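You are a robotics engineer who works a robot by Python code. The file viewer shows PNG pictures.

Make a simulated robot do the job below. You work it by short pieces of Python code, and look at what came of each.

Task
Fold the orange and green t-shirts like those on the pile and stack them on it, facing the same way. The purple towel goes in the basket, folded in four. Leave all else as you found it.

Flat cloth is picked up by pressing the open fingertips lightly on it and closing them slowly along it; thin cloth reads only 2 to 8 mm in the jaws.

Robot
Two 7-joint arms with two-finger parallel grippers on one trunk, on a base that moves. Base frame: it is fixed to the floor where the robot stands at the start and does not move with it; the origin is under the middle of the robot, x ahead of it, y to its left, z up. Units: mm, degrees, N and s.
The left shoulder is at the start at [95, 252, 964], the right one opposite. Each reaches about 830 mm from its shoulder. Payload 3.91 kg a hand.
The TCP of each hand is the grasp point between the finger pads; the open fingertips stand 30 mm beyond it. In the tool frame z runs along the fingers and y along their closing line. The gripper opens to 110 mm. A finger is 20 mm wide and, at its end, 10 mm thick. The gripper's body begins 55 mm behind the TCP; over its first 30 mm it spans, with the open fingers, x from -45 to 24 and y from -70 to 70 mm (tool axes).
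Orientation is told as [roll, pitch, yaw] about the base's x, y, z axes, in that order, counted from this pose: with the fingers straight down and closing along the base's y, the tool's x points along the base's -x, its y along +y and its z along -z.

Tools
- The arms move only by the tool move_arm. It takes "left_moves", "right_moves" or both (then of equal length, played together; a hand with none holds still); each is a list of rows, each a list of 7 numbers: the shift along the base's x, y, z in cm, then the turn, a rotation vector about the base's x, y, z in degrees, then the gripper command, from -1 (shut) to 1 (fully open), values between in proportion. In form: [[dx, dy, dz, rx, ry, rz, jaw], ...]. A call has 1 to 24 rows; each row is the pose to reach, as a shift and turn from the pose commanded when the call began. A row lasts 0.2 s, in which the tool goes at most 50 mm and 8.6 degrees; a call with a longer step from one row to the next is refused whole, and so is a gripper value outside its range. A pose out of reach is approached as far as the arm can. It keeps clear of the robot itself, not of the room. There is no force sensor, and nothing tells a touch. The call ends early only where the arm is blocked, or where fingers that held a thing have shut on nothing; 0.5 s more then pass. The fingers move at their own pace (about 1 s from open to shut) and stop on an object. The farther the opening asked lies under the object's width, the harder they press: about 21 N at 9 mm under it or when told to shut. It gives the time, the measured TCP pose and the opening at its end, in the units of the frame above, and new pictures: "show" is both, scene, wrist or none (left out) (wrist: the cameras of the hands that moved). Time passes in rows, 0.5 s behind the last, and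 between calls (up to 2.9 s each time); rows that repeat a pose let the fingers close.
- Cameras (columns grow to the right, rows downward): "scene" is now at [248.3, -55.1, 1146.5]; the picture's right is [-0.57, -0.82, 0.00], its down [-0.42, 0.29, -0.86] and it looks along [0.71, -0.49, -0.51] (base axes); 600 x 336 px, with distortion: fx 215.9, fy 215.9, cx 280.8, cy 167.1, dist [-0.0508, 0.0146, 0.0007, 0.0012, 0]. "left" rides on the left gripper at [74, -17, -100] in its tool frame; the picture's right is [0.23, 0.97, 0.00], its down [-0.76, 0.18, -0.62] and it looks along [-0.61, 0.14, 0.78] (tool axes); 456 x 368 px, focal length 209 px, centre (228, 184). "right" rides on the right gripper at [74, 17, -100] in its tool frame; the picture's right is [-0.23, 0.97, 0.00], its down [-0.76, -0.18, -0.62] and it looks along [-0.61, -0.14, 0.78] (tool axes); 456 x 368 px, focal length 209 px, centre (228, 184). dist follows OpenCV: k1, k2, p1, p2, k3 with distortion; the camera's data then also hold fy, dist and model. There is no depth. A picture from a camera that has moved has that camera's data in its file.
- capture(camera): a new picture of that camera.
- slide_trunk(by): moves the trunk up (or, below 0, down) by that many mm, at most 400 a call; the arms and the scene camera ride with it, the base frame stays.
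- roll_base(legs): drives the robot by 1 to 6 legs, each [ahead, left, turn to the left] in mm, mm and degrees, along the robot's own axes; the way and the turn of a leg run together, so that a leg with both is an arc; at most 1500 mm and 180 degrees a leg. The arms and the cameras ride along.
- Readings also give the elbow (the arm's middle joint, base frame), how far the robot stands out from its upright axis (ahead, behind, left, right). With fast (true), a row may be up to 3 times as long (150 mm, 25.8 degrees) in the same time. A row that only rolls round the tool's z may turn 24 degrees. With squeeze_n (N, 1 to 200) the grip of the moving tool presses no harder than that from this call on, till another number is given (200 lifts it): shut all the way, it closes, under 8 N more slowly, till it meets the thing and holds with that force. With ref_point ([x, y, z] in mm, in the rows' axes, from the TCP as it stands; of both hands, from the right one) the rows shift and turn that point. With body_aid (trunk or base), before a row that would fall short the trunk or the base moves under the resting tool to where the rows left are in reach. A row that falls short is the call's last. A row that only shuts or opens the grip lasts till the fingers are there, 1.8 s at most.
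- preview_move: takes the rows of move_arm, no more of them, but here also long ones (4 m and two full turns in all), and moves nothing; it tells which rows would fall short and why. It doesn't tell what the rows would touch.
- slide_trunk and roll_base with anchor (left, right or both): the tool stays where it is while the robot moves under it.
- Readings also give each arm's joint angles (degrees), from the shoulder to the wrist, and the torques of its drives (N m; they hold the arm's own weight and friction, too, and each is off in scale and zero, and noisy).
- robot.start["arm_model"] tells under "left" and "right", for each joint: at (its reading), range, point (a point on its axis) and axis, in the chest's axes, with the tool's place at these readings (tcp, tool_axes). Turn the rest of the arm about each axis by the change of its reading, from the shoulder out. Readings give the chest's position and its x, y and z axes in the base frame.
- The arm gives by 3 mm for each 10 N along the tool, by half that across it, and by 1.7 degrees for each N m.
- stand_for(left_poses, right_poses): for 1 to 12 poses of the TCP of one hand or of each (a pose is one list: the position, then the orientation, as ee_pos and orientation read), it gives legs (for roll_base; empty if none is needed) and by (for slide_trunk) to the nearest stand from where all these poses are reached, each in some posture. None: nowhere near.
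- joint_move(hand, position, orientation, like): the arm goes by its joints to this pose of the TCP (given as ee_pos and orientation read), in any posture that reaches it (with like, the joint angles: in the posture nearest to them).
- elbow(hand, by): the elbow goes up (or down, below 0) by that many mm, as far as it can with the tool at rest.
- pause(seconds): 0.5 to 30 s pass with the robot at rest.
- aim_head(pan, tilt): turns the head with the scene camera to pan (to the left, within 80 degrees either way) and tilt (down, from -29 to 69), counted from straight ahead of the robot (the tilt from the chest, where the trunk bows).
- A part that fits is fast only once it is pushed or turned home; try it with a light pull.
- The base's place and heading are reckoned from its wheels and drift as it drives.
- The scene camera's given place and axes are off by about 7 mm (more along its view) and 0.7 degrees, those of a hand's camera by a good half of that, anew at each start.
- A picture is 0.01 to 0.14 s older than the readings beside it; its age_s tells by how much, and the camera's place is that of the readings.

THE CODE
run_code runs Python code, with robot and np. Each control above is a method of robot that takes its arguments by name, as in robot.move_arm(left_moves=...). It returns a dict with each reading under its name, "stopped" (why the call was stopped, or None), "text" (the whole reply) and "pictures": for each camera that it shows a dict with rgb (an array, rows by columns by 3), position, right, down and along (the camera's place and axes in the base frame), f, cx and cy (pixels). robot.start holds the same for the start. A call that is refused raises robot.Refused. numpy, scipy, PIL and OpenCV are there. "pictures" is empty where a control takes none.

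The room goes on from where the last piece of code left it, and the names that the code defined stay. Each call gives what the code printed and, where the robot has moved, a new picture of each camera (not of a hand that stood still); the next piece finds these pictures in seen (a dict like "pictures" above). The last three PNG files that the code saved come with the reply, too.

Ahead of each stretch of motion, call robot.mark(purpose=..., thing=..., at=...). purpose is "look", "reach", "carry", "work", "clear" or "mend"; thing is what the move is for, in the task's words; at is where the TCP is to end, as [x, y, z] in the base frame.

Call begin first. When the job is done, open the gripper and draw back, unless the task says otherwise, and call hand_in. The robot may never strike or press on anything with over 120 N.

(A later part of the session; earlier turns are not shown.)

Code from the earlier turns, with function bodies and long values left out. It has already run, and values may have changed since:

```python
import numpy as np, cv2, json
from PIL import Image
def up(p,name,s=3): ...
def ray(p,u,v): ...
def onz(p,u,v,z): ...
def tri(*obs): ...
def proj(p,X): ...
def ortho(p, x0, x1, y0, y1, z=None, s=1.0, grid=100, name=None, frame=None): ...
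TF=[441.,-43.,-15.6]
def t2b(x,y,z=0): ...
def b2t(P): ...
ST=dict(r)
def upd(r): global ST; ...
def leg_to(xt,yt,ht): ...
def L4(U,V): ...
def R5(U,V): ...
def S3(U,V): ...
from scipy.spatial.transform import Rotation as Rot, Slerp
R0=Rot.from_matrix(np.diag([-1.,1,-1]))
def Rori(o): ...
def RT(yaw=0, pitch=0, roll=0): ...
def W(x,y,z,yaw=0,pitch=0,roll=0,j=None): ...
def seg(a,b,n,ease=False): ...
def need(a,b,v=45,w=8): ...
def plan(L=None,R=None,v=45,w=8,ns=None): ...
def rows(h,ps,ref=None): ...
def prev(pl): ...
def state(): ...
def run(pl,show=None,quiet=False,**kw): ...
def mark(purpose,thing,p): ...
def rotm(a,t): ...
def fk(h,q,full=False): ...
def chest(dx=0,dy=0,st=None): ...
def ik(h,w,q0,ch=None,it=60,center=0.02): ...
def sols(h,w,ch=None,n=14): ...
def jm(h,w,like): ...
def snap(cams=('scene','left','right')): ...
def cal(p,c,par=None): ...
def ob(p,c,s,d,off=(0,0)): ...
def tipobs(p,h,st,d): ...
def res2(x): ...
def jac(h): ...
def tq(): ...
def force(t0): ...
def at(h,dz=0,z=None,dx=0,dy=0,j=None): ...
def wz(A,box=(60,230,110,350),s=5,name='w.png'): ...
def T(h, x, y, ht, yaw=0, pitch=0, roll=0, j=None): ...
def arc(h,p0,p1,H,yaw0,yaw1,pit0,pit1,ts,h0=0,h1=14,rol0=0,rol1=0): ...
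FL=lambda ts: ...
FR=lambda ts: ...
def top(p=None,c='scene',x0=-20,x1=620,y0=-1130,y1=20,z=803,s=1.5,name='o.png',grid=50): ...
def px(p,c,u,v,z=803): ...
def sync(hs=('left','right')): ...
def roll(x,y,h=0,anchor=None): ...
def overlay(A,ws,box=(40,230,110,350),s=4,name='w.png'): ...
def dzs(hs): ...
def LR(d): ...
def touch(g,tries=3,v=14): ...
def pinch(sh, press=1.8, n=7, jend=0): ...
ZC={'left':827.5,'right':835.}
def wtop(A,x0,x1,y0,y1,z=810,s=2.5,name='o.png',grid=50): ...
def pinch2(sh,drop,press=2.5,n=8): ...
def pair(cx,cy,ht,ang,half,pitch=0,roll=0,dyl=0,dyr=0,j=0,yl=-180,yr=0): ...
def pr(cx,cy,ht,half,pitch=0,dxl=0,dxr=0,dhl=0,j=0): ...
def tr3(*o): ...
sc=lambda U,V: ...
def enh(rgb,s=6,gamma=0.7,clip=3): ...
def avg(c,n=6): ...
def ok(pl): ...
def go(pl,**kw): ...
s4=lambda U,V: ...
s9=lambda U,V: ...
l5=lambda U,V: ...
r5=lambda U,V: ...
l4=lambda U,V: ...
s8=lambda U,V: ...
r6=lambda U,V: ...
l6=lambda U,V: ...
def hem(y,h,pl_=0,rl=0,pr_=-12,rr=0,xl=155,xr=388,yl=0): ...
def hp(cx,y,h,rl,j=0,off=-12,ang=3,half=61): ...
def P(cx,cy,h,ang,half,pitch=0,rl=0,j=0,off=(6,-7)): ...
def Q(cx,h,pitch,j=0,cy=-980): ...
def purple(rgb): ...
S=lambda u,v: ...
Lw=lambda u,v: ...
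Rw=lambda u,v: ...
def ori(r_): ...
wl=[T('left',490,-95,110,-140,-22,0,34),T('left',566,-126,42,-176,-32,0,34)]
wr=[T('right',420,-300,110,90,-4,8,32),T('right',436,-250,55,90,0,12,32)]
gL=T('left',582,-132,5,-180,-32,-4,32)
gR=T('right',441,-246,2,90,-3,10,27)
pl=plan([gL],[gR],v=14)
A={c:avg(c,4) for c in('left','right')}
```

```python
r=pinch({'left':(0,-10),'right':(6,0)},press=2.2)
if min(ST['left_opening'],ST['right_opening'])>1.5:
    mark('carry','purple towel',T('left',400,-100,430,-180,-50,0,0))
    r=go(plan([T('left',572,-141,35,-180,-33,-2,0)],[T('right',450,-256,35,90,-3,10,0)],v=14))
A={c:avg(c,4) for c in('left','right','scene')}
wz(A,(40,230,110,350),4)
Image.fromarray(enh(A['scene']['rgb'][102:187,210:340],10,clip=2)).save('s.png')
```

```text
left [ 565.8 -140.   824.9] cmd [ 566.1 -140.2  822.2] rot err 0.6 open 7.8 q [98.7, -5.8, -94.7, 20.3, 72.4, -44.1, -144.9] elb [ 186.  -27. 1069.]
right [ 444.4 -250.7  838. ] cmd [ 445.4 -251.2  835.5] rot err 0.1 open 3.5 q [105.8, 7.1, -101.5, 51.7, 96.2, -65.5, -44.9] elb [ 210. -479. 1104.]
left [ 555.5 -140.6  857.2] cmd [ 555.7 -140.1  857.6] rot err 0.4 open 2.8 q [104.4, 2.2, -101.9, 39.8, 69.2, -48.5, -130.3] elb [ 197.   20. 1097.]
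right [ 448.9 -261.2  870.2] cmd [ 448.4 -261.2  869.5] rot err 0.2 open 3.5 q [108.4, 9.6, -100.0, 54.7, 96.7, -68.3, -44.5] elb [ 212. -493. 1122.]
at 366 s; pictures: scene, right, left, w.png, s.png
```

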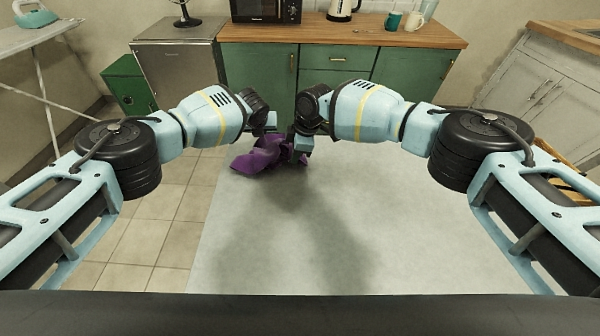

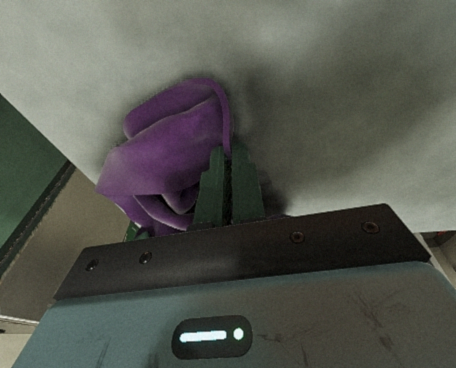

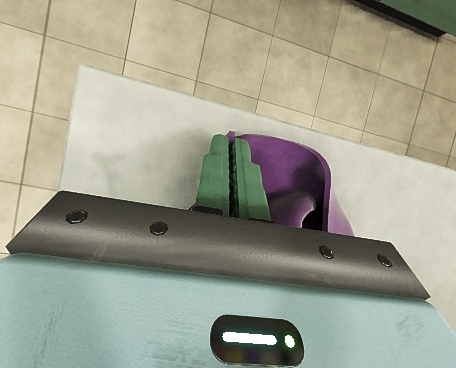

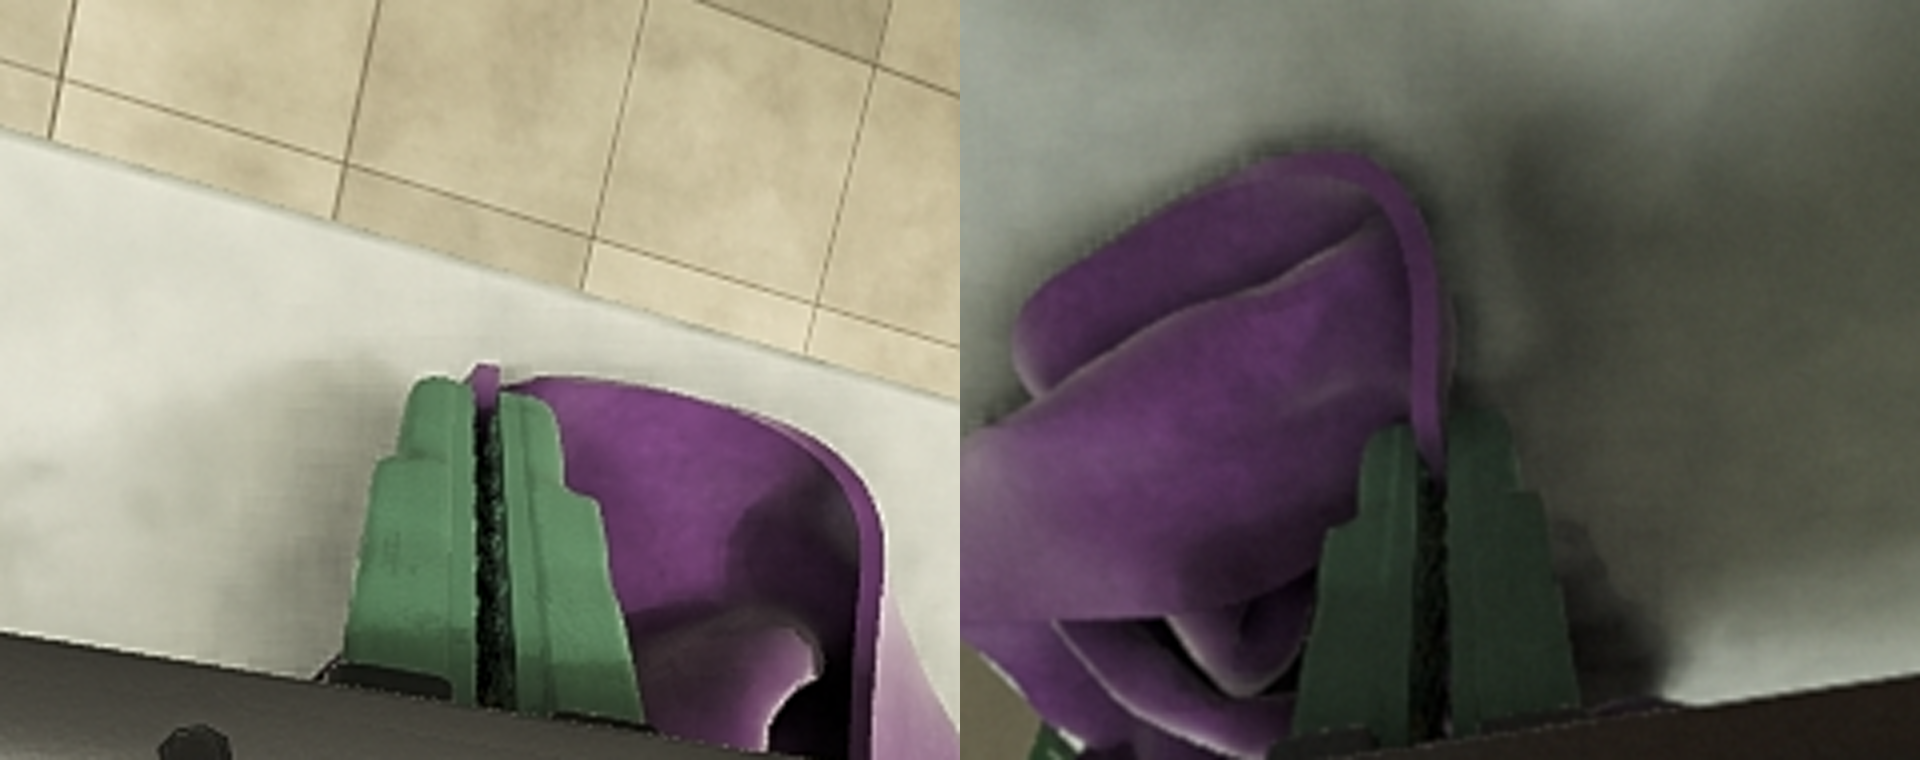

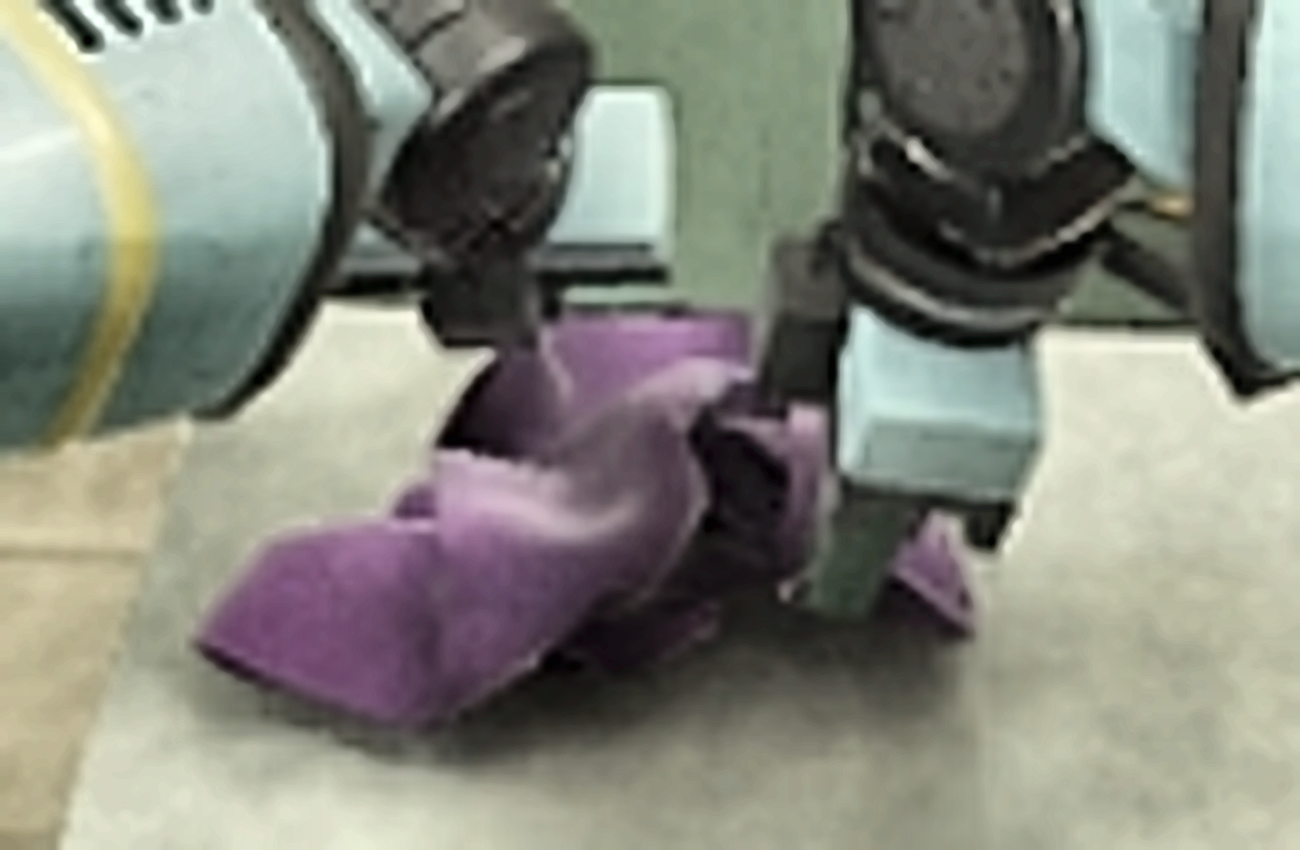

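```python
def TA(h,x,y,ht,yaw,pitch,az=0,j=0,rl=0):
    r=Rot.from_euler('z',TF[2]+az,degrees=True)*Rot.from_euler('x',rl,degrees=True)*Rot.from_euler('y',pitch,degrees=True)*Rot.from_euler('z',yaw,degrees=True)
    d=(r*R0).apply([0,0,1.]);return [t2b(x,y,ZC[h]-30+ht)-30*d,r,j]
def TW(cx,cy,ht,half,pL,pR,az=0,j=0,dxr=6,dhr=0):
    return TA('left',cx,cy+half,ht,-180,pL,-az,j),TA('right',cx+dxr,cy-half-7,ht+dhr,0,pR,az,j)
wl=[TA('left',545,-132,100,-180,-38,-4),TA('left',510,-125,190,-180,-48,-10),TA('left',480,-120,300,-180,-60,-18)]
wr=[TA('right',462,-300,105,55,-12,0,0,6),TA('right',470,-335,190,22,-30,8,0,2),TA('right',470,-352,300,0,-48,16)]
e=TW(450,-235,450,116,-75,-68,28)
pl=plan(wl+[e[0]],wr+[e[1]],v=32,w=8);print(len(pl['left']),ok(pl))
```

```text
18 True
at 366 s; pictures: scene
```

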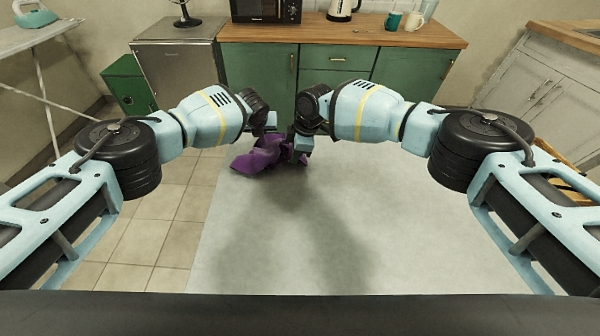

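```python
mark('carry','purple towel',e[0])
r=run(pl)
A={c:avg(c,4) for c in('left','right','scene')}
wz(A,(0,368,0,456),2)
Image.fromarray(cv2.resize(A['scene']['rgb'][0:260,130:430],None,fx=4,fy=4,interpolation=cv2.INTER_CUBIC)).save('s.png')
```

```text
left [ 424.  -105.8 1255.7] cmd [ 424.4 -105.4 1255.3] rot err 0.2 open 2.8 q [136.9, 43.7, -92.7, 109.0, 50.5, -42.7, -118.0] elb [ 107.  244. 1259.]
right [ 431.6 -371.2 1266.2] cmd [ 431.4 -371.1 1266.2] rot err 0.2 open 3.2 q [140.0, 48.7, -91.7, 105.9, 68.1, -46.6, 46.2] elb [ 104. -700. 1264.]
at 373 s; pictures: scene, right, left, w.png, s.png
```

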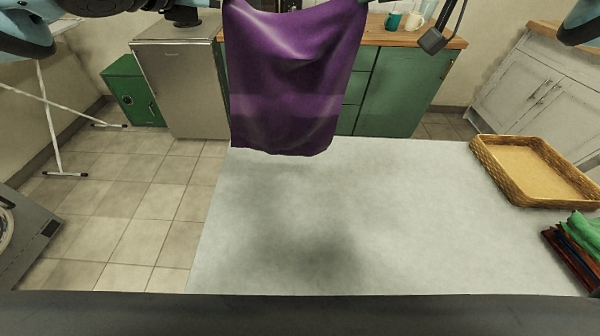

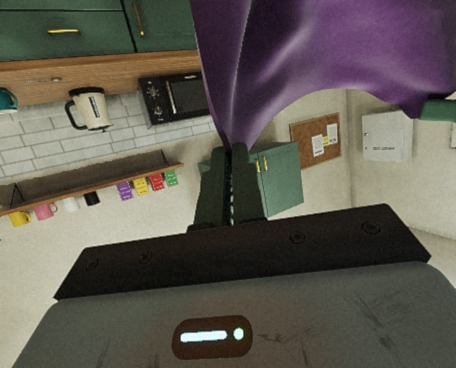

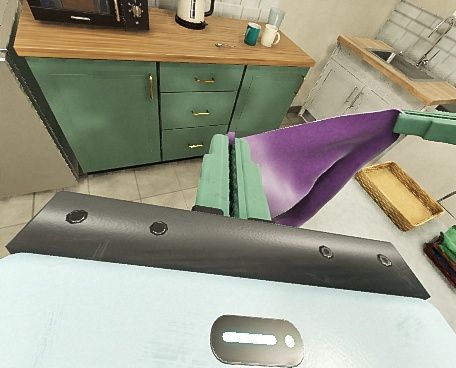

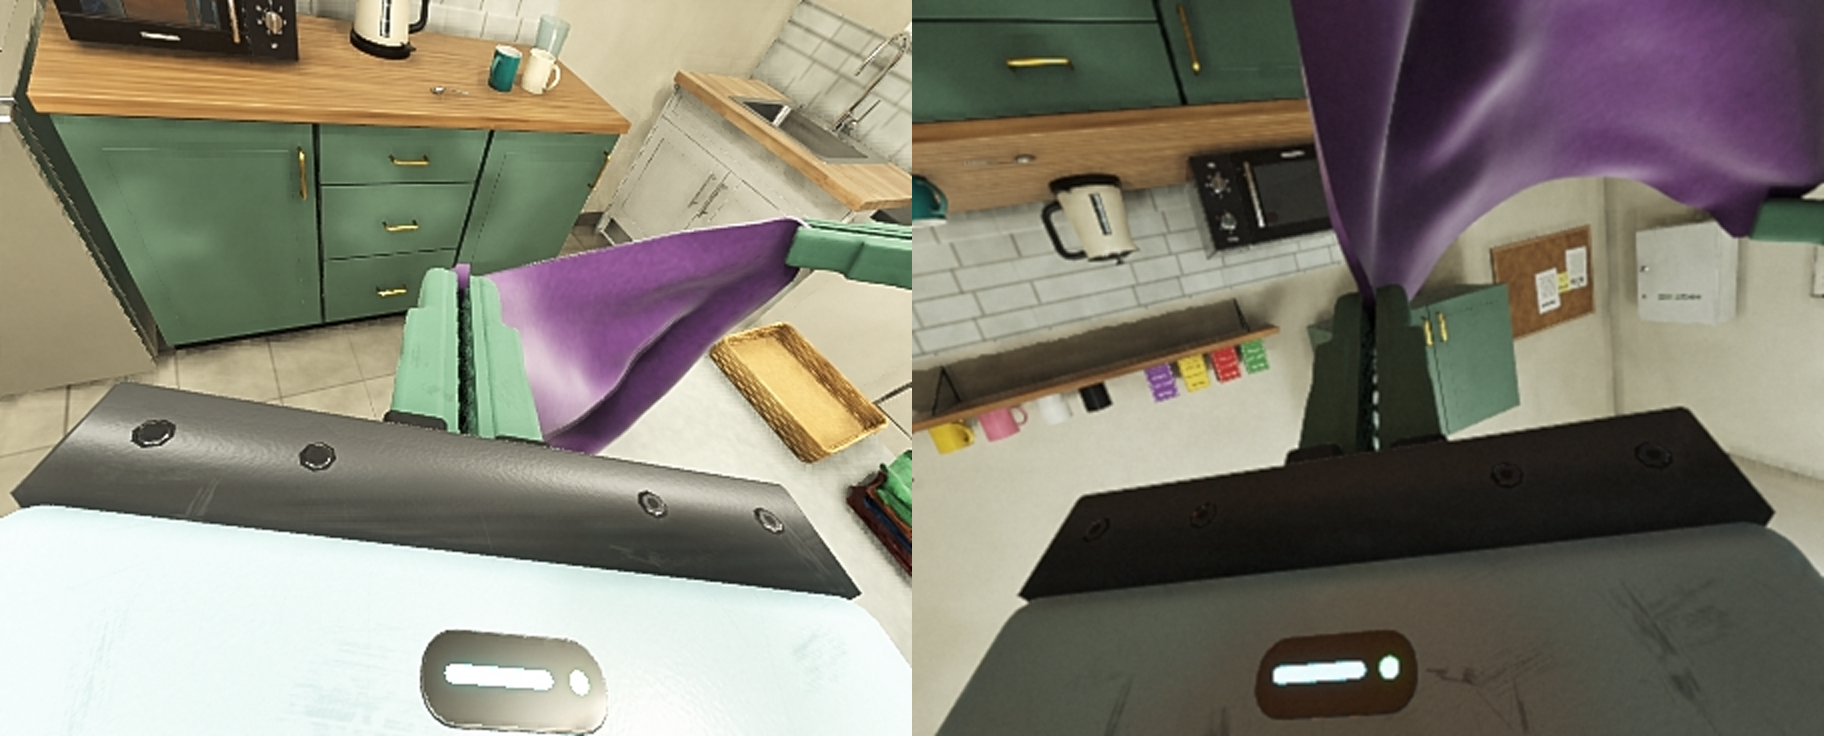

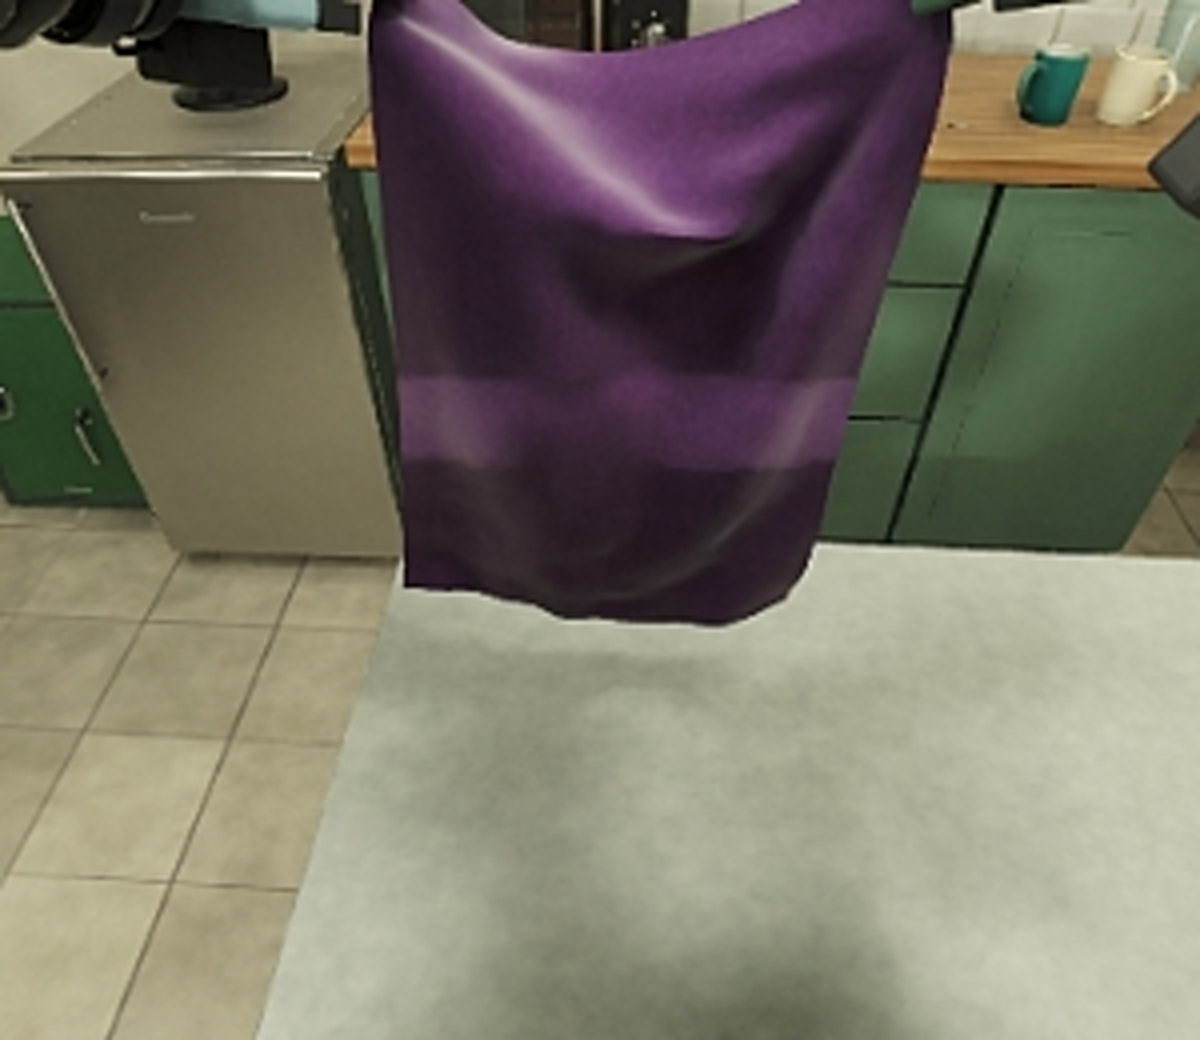

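```python
def onx(p,c,u,v,x):
    a=px(p,c,u,v,800.);b=px(p,c,u,v,700.) if v>15 else None
    o=b2t(cal(p,c)['position']);t=(x-o[0])/(a[0]-o[0]);return (o+t*(a-o)).round(0)
for nm,u,v in(('BL',405,587),('Bmid',620,622),('BR',790,595),('BR2',812,550),('sag',590,52),('L mid',392,300),('R mid',880,290),('TL',372,30),('TR',950,30)):
    print(nm,onx(A['scene'],'scene',130+u/4-.5,v/4-.5,452))
print(tr3(('scene',130+590/4,52/4),('right',(1600-912)/2,178/2)))
```

```text
BL [452. -60. 879.]
Bmid [ 452. -221.  845.]
BR [ 452. -346.  878.]
BR2 [ 452. -354.  923.]
sag [ 452. -202. 1219.]
L mid [ 452.  -91. 1101.]
R mid [ 452. -357. 1111.]
TL [ 452. -105. 1227.]
TR [ 452. -360. 1229.]
(array([ 488.3, -202.1, 1215.1]), [5.8, 5.8])
at 373 s; pictures: none, as the robot has not moved
```

```python
e=TW(480,-224,440,126,-75,-68,28)
mark('carry','purple towel',TW(500,-520,440,126,-75,-68,28)[0])
r=go(plan([e[0]],[e[1]],v=12),quiet=True)
r=roll(-175,-520);state()
A={c:avg(c,4) for c in('left','right','scene')}
wz(A,(0,368,0,456),2)
Image.fromarray(cv2.resize(A['scene']['rgb'][0:260,130:430],None,fx=4,fy=4,interpolation=cv2.INTER_CUBIC)).save('s.png')
```

```text
base [-176.8 -515.1  -16.2] None
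left [ 464.2 -396.3 1245.1] cmd [ 464.2 -396.3 1245.1] rot err 0.0 open 2.8 q [135.2, 44.1, -94.1, 103.4, 52.7, -37.3, -123.3] elb [ 127.  -56. 1250.]
right [ 463.8 -681.3 1255.6] cmd [ 463.8 -681.3 1255.6] rot err 0.0 open 3.2 q [137.3, 45.9, -91.9, 100.0, 68.2, -44.0, 43.0] elb [ 113. -988. 1258.]
at 380 s; pictures: scene, right, left, w.png, s.png
```

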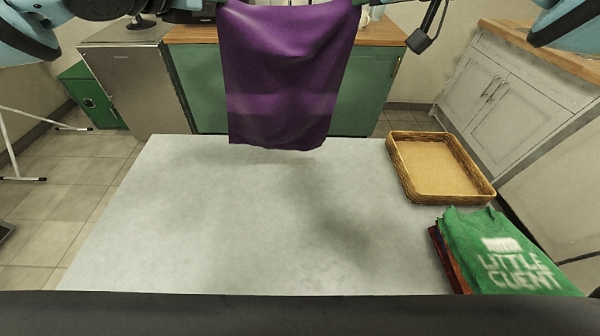

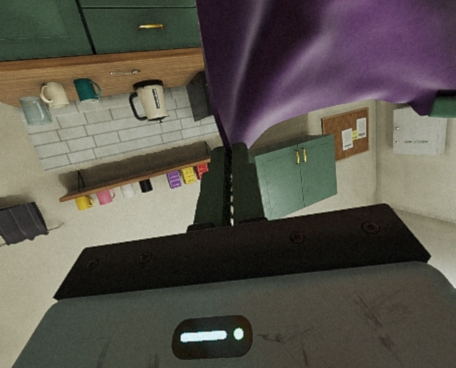

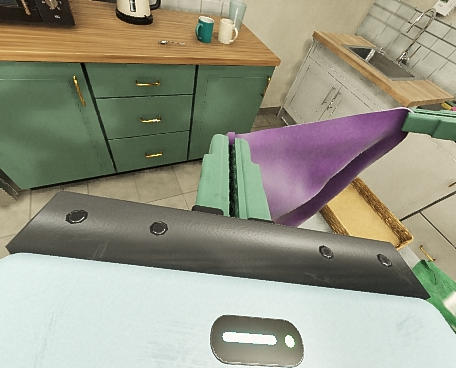

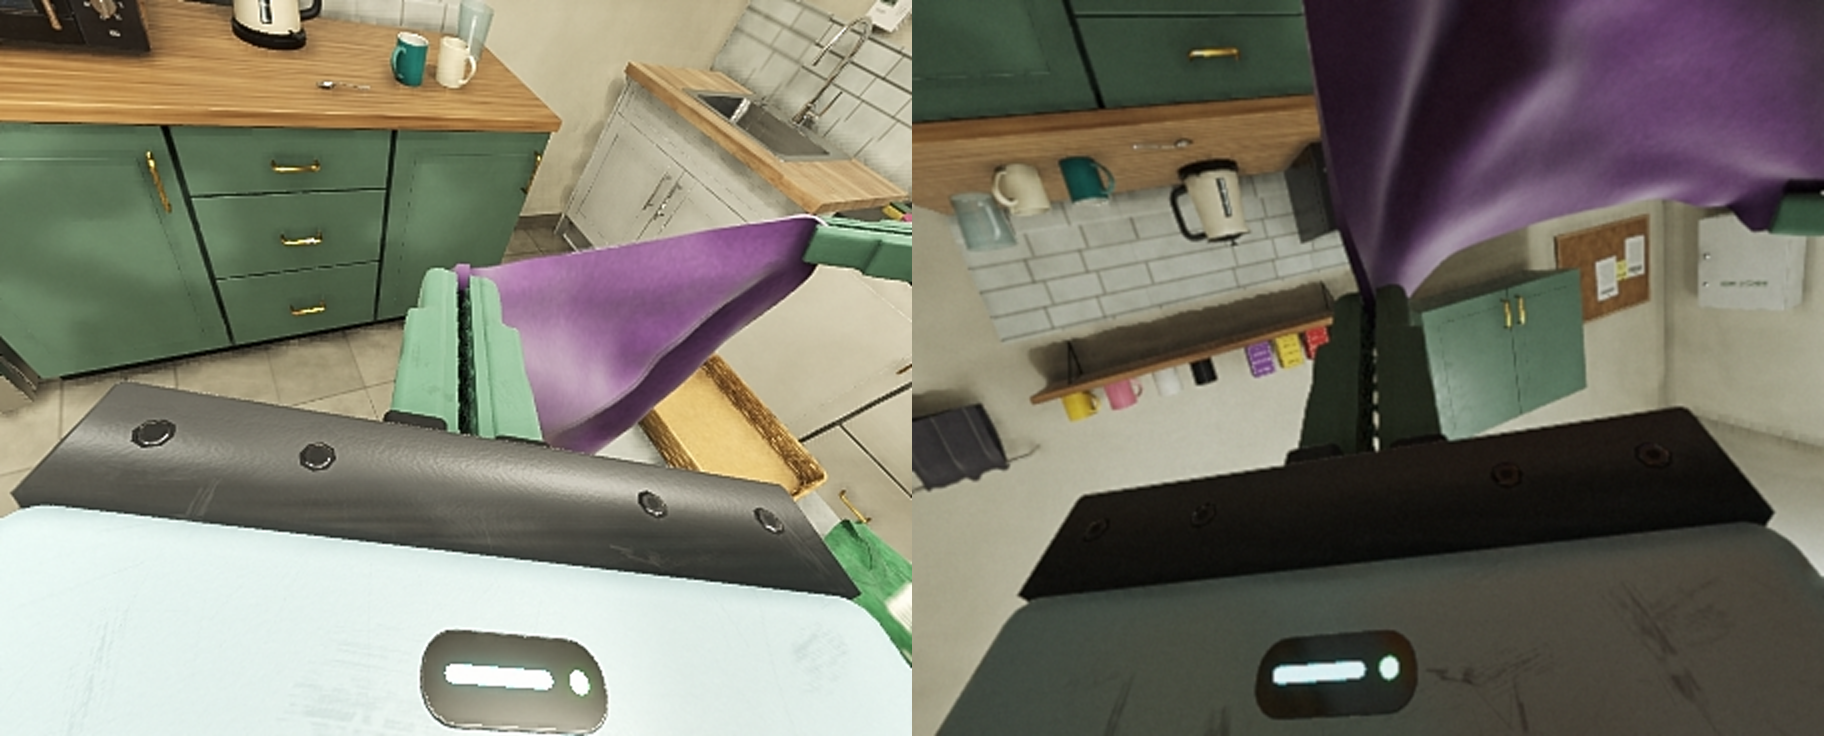

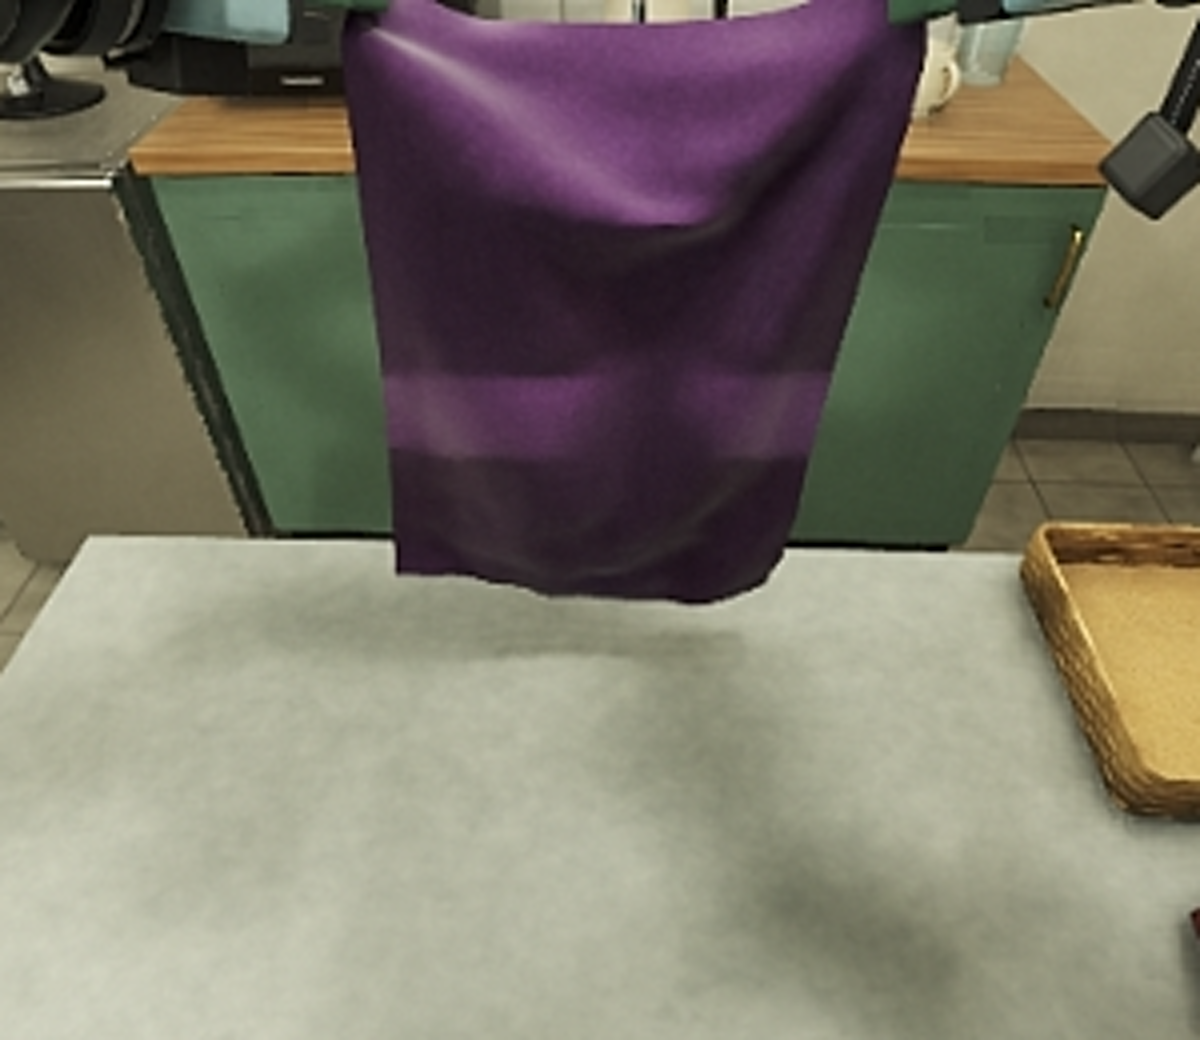

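```python
cy=-536
ws=[TW(522,cy,412,128,-72,-65,26),TW(500,cy,378,128.5,-68,-60,24),TW(450,cy,338,128.5,-62,-52,20),TW(380,cy,290,128.5,-55,-42,16)]
ws2=[TW(300,cy,240,128.5,-48,-32,12),TW(235,cy,178,128.5,-40,-22,8)]
print(ok(plan([w[0] for w in ws+ws2],[w[1] for w in ws+ws2],v=22,w=6)))
mark('work','purple towel',TW(470,cy,10,128.5,-20,0)[0])
r=go(plan([w[0] for w in ws],[w[1] for w in ws],v=20,w=6))
A={c:avg(c,4) for c in('scene',)}
Image.fromarray(cv2.resize(A['scene']['rgb'][0:260,130:430],None,fx=4,fy=4,interpolation=cv2.INTER_CUBIC)).save('s.png')
```

```text
left hand would fall short: row 20, 21 (row 20: joint 4 at its end (1 is at the shoulder); short by 9.0 mm and 1.0 degrees; the last pose is in reach with the trunk moved by 50.0 mm; with body_aid the robot looks for a place from which the rows are in reach)
False
left [ 356.2 -398.8 1104.8] cmd [ 356.4 -400.7 1104.7] rot err 0.3 open 2.8 q [131.3, 43.9, -98.8, 126.7, 47.8, -67.4, -100.7] elb [ 133.  -57. 1233.]
right [ 366.2 -675.5 1117. ] cmd [ 366.7 -677.  1117.3] rot err 0.3 open 3.2 q [135.9, 46.4, -98.1, 118.1, 70.5, -66.9, 61.7] elb [ 113. -990. 1250.]
at 384 s; pictures: scene, right, left, s.png
```

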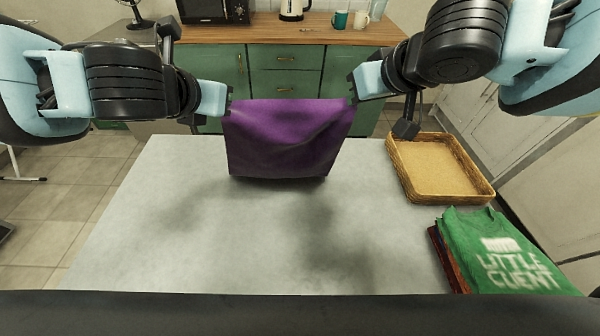

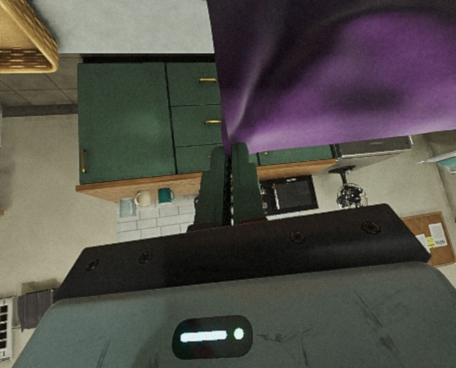

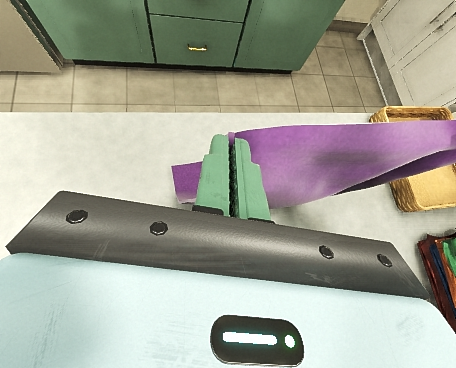

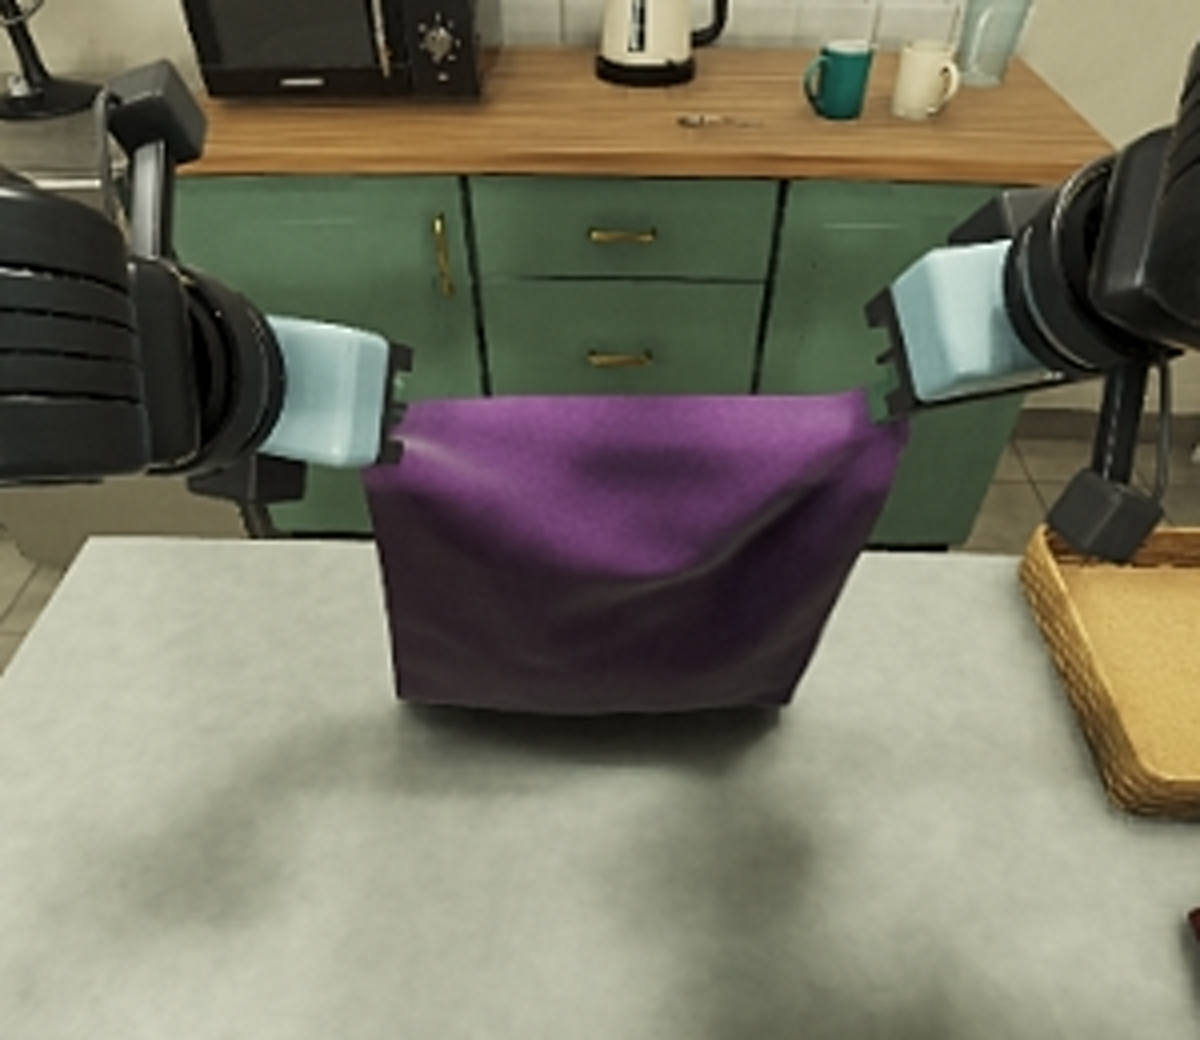

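```python
ws2=[TW(305,cy,238,128,-44,-30,12),TW(245,cy,178,128,-32,-18,8)]
r=go(plan([w[0] for w in ws2],[w[1] for w in ws2],v=20,w=6))
A={c:avg(c,4) for c in('scene','left','right')}
top(A['scene'],x0=150,x1=620,y0=-780,y1=-300,s=2.5);
wz(A,(0,368,0,456),2)
```

```text
left [ 228.8 -404.  1000.3] cmd [ 229.3 -405.8 1000.9] rot err 0.2 open 2.8 q [126.6, 37.4, -101.9, 139.9, 60.7, -83.2, -81.4] elb [ 160.  -87. 1214.]
right [ 241.4 -670.2 1011.9] cmd [ 241.8 -672.3 1011.5] rot err 0.1 open 3.2 q [132.8, 43.8, -103.5, 131.6, 81.8, -77.3, 80.5] elb [ 128. -980. 1236.]
at 387 s; pictures: scene, right, left, o.png, w.png
```

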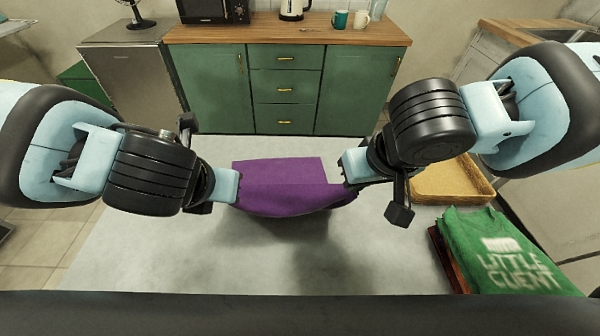

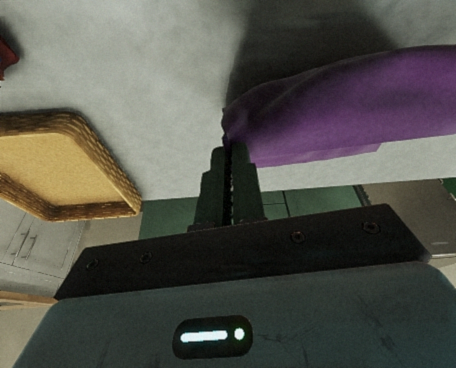

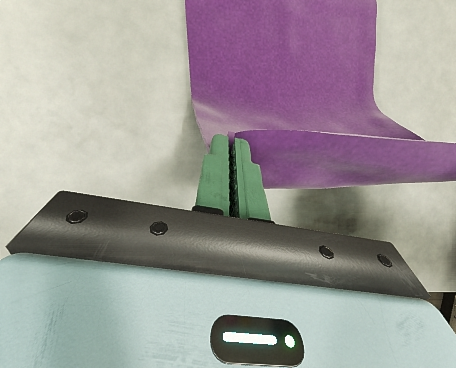

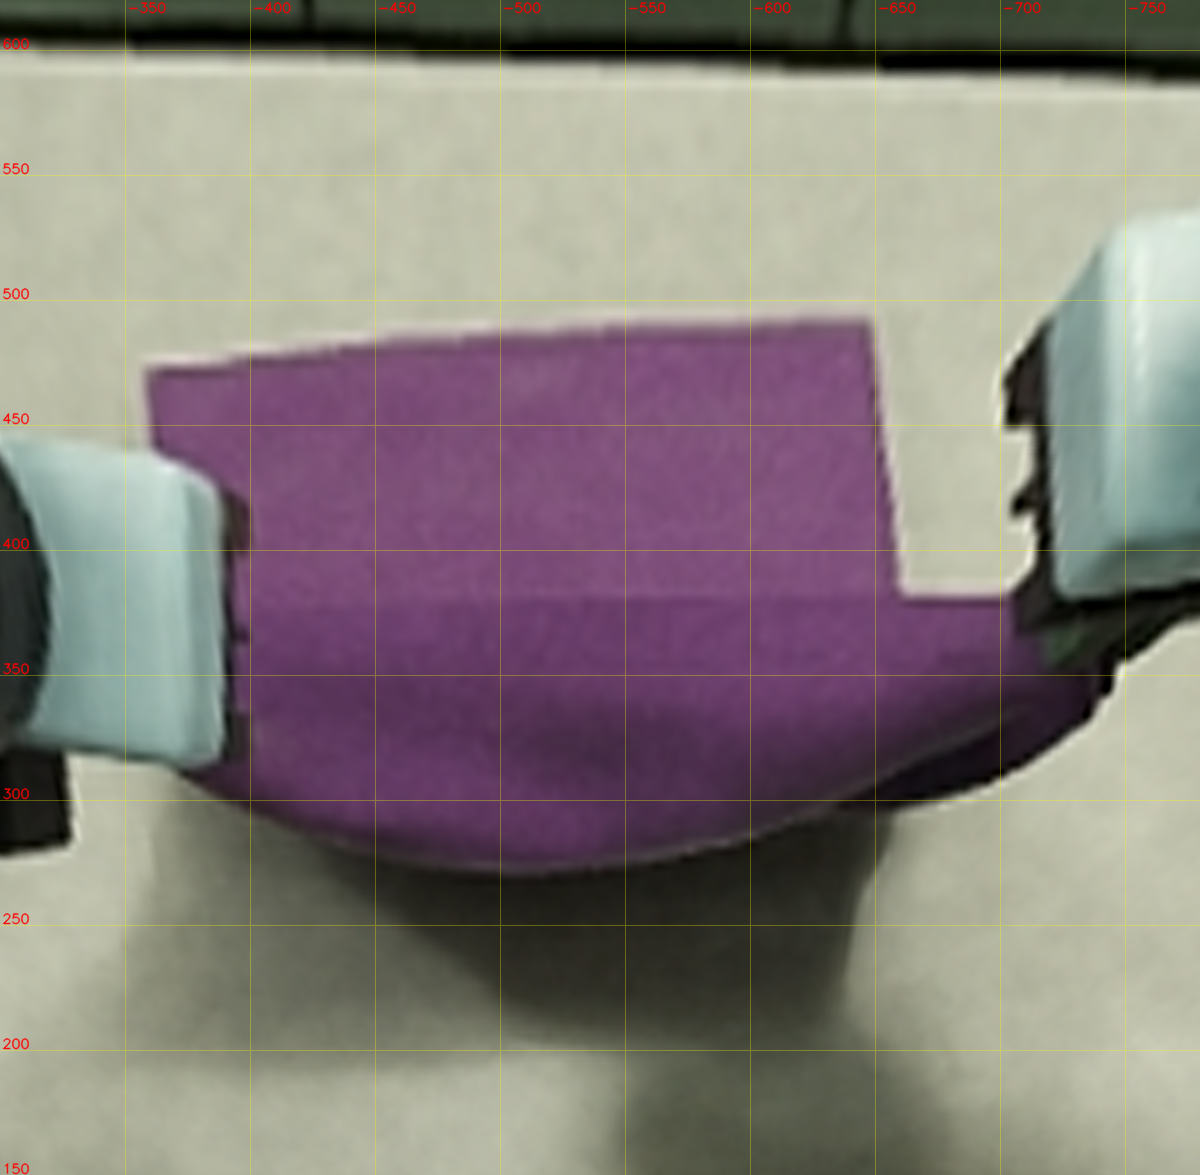

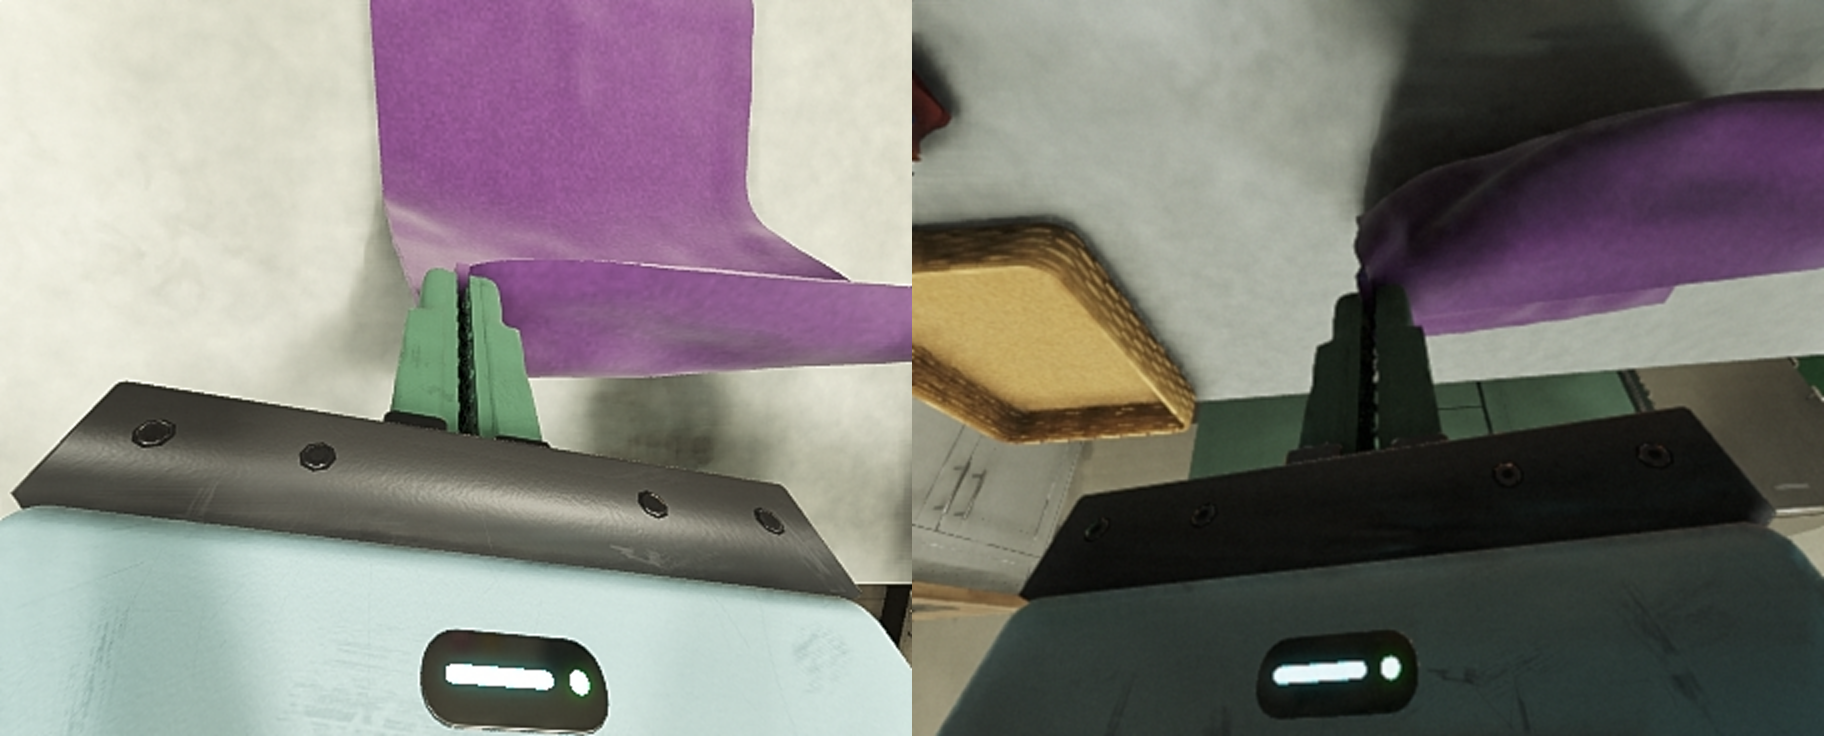

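```python
print(px(A['left'],'left',372/2,10/2,801),px(A['left'],'left',384/2,190/2,801),px(A['left'],'left',752/2,10/2,801),px(A['left'],'left',747/2,185/2,801))
def TF2(cx,cy,ht,half,ang,pL,pR,az=0,j=0,dhl=0):
    s,c=np.sin(np.radians(ang)),np.cos(np.radians(ang))
    return TA('left',cx-s*half,cy+c*half,ht+dhl,-180,pL,ang-az,j),TA('right',cx+s*half+7,cy-c*half-7,ht,0,pR,ang+az,j)
ws=[TF2(272,-526,166,128,1.5,-30,-15,6),TF2(335,-516,156,128,3,-28,-12,3),TF2(390,-510,128,128,4.2,-26,-10),TF2(430,-507,86,128,4.2,-25,-10),TF2(452,-505,48,128,4.2,-25,-10)]
r=go(plan([w[0] for w in ws],[w[1] for w in ws],v=20,w=6))
A={c:avg(c,4) for c in('scene','left','right')}
top(A['scene'],x0=200,x1=570,y0=-730,y1=-290,s=3);
wz(A,(0,260,60,456),2.3)
```

```text
[ 443.8 -361.1  801. ] [ 326.3 -372.7  801. ] [ 481.8 -645.6  801. ] [ 355.2 -660.8  801. ]
left [ 429.8 -377.   872.2] cmd [ 430.  -378.3  872.7] rot err 0.3 open 2.8 q [111.6, 28.0, -105.9, 89.9, 62.0, -64.7, -103.8] elb [ 189. -135. 1137.]
right [ 462.9 -638.2  883. ] cmd [ 463.2 -640.   882.5] rot err 0.3 open 3.2 q [113.3, 17.1, -105.5, 65.2, 88.7, -67.9, 45.1] elb [ 207. -841. 1146.]
at 391 s; pictures: scene, right, left, o.png, w.png
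```

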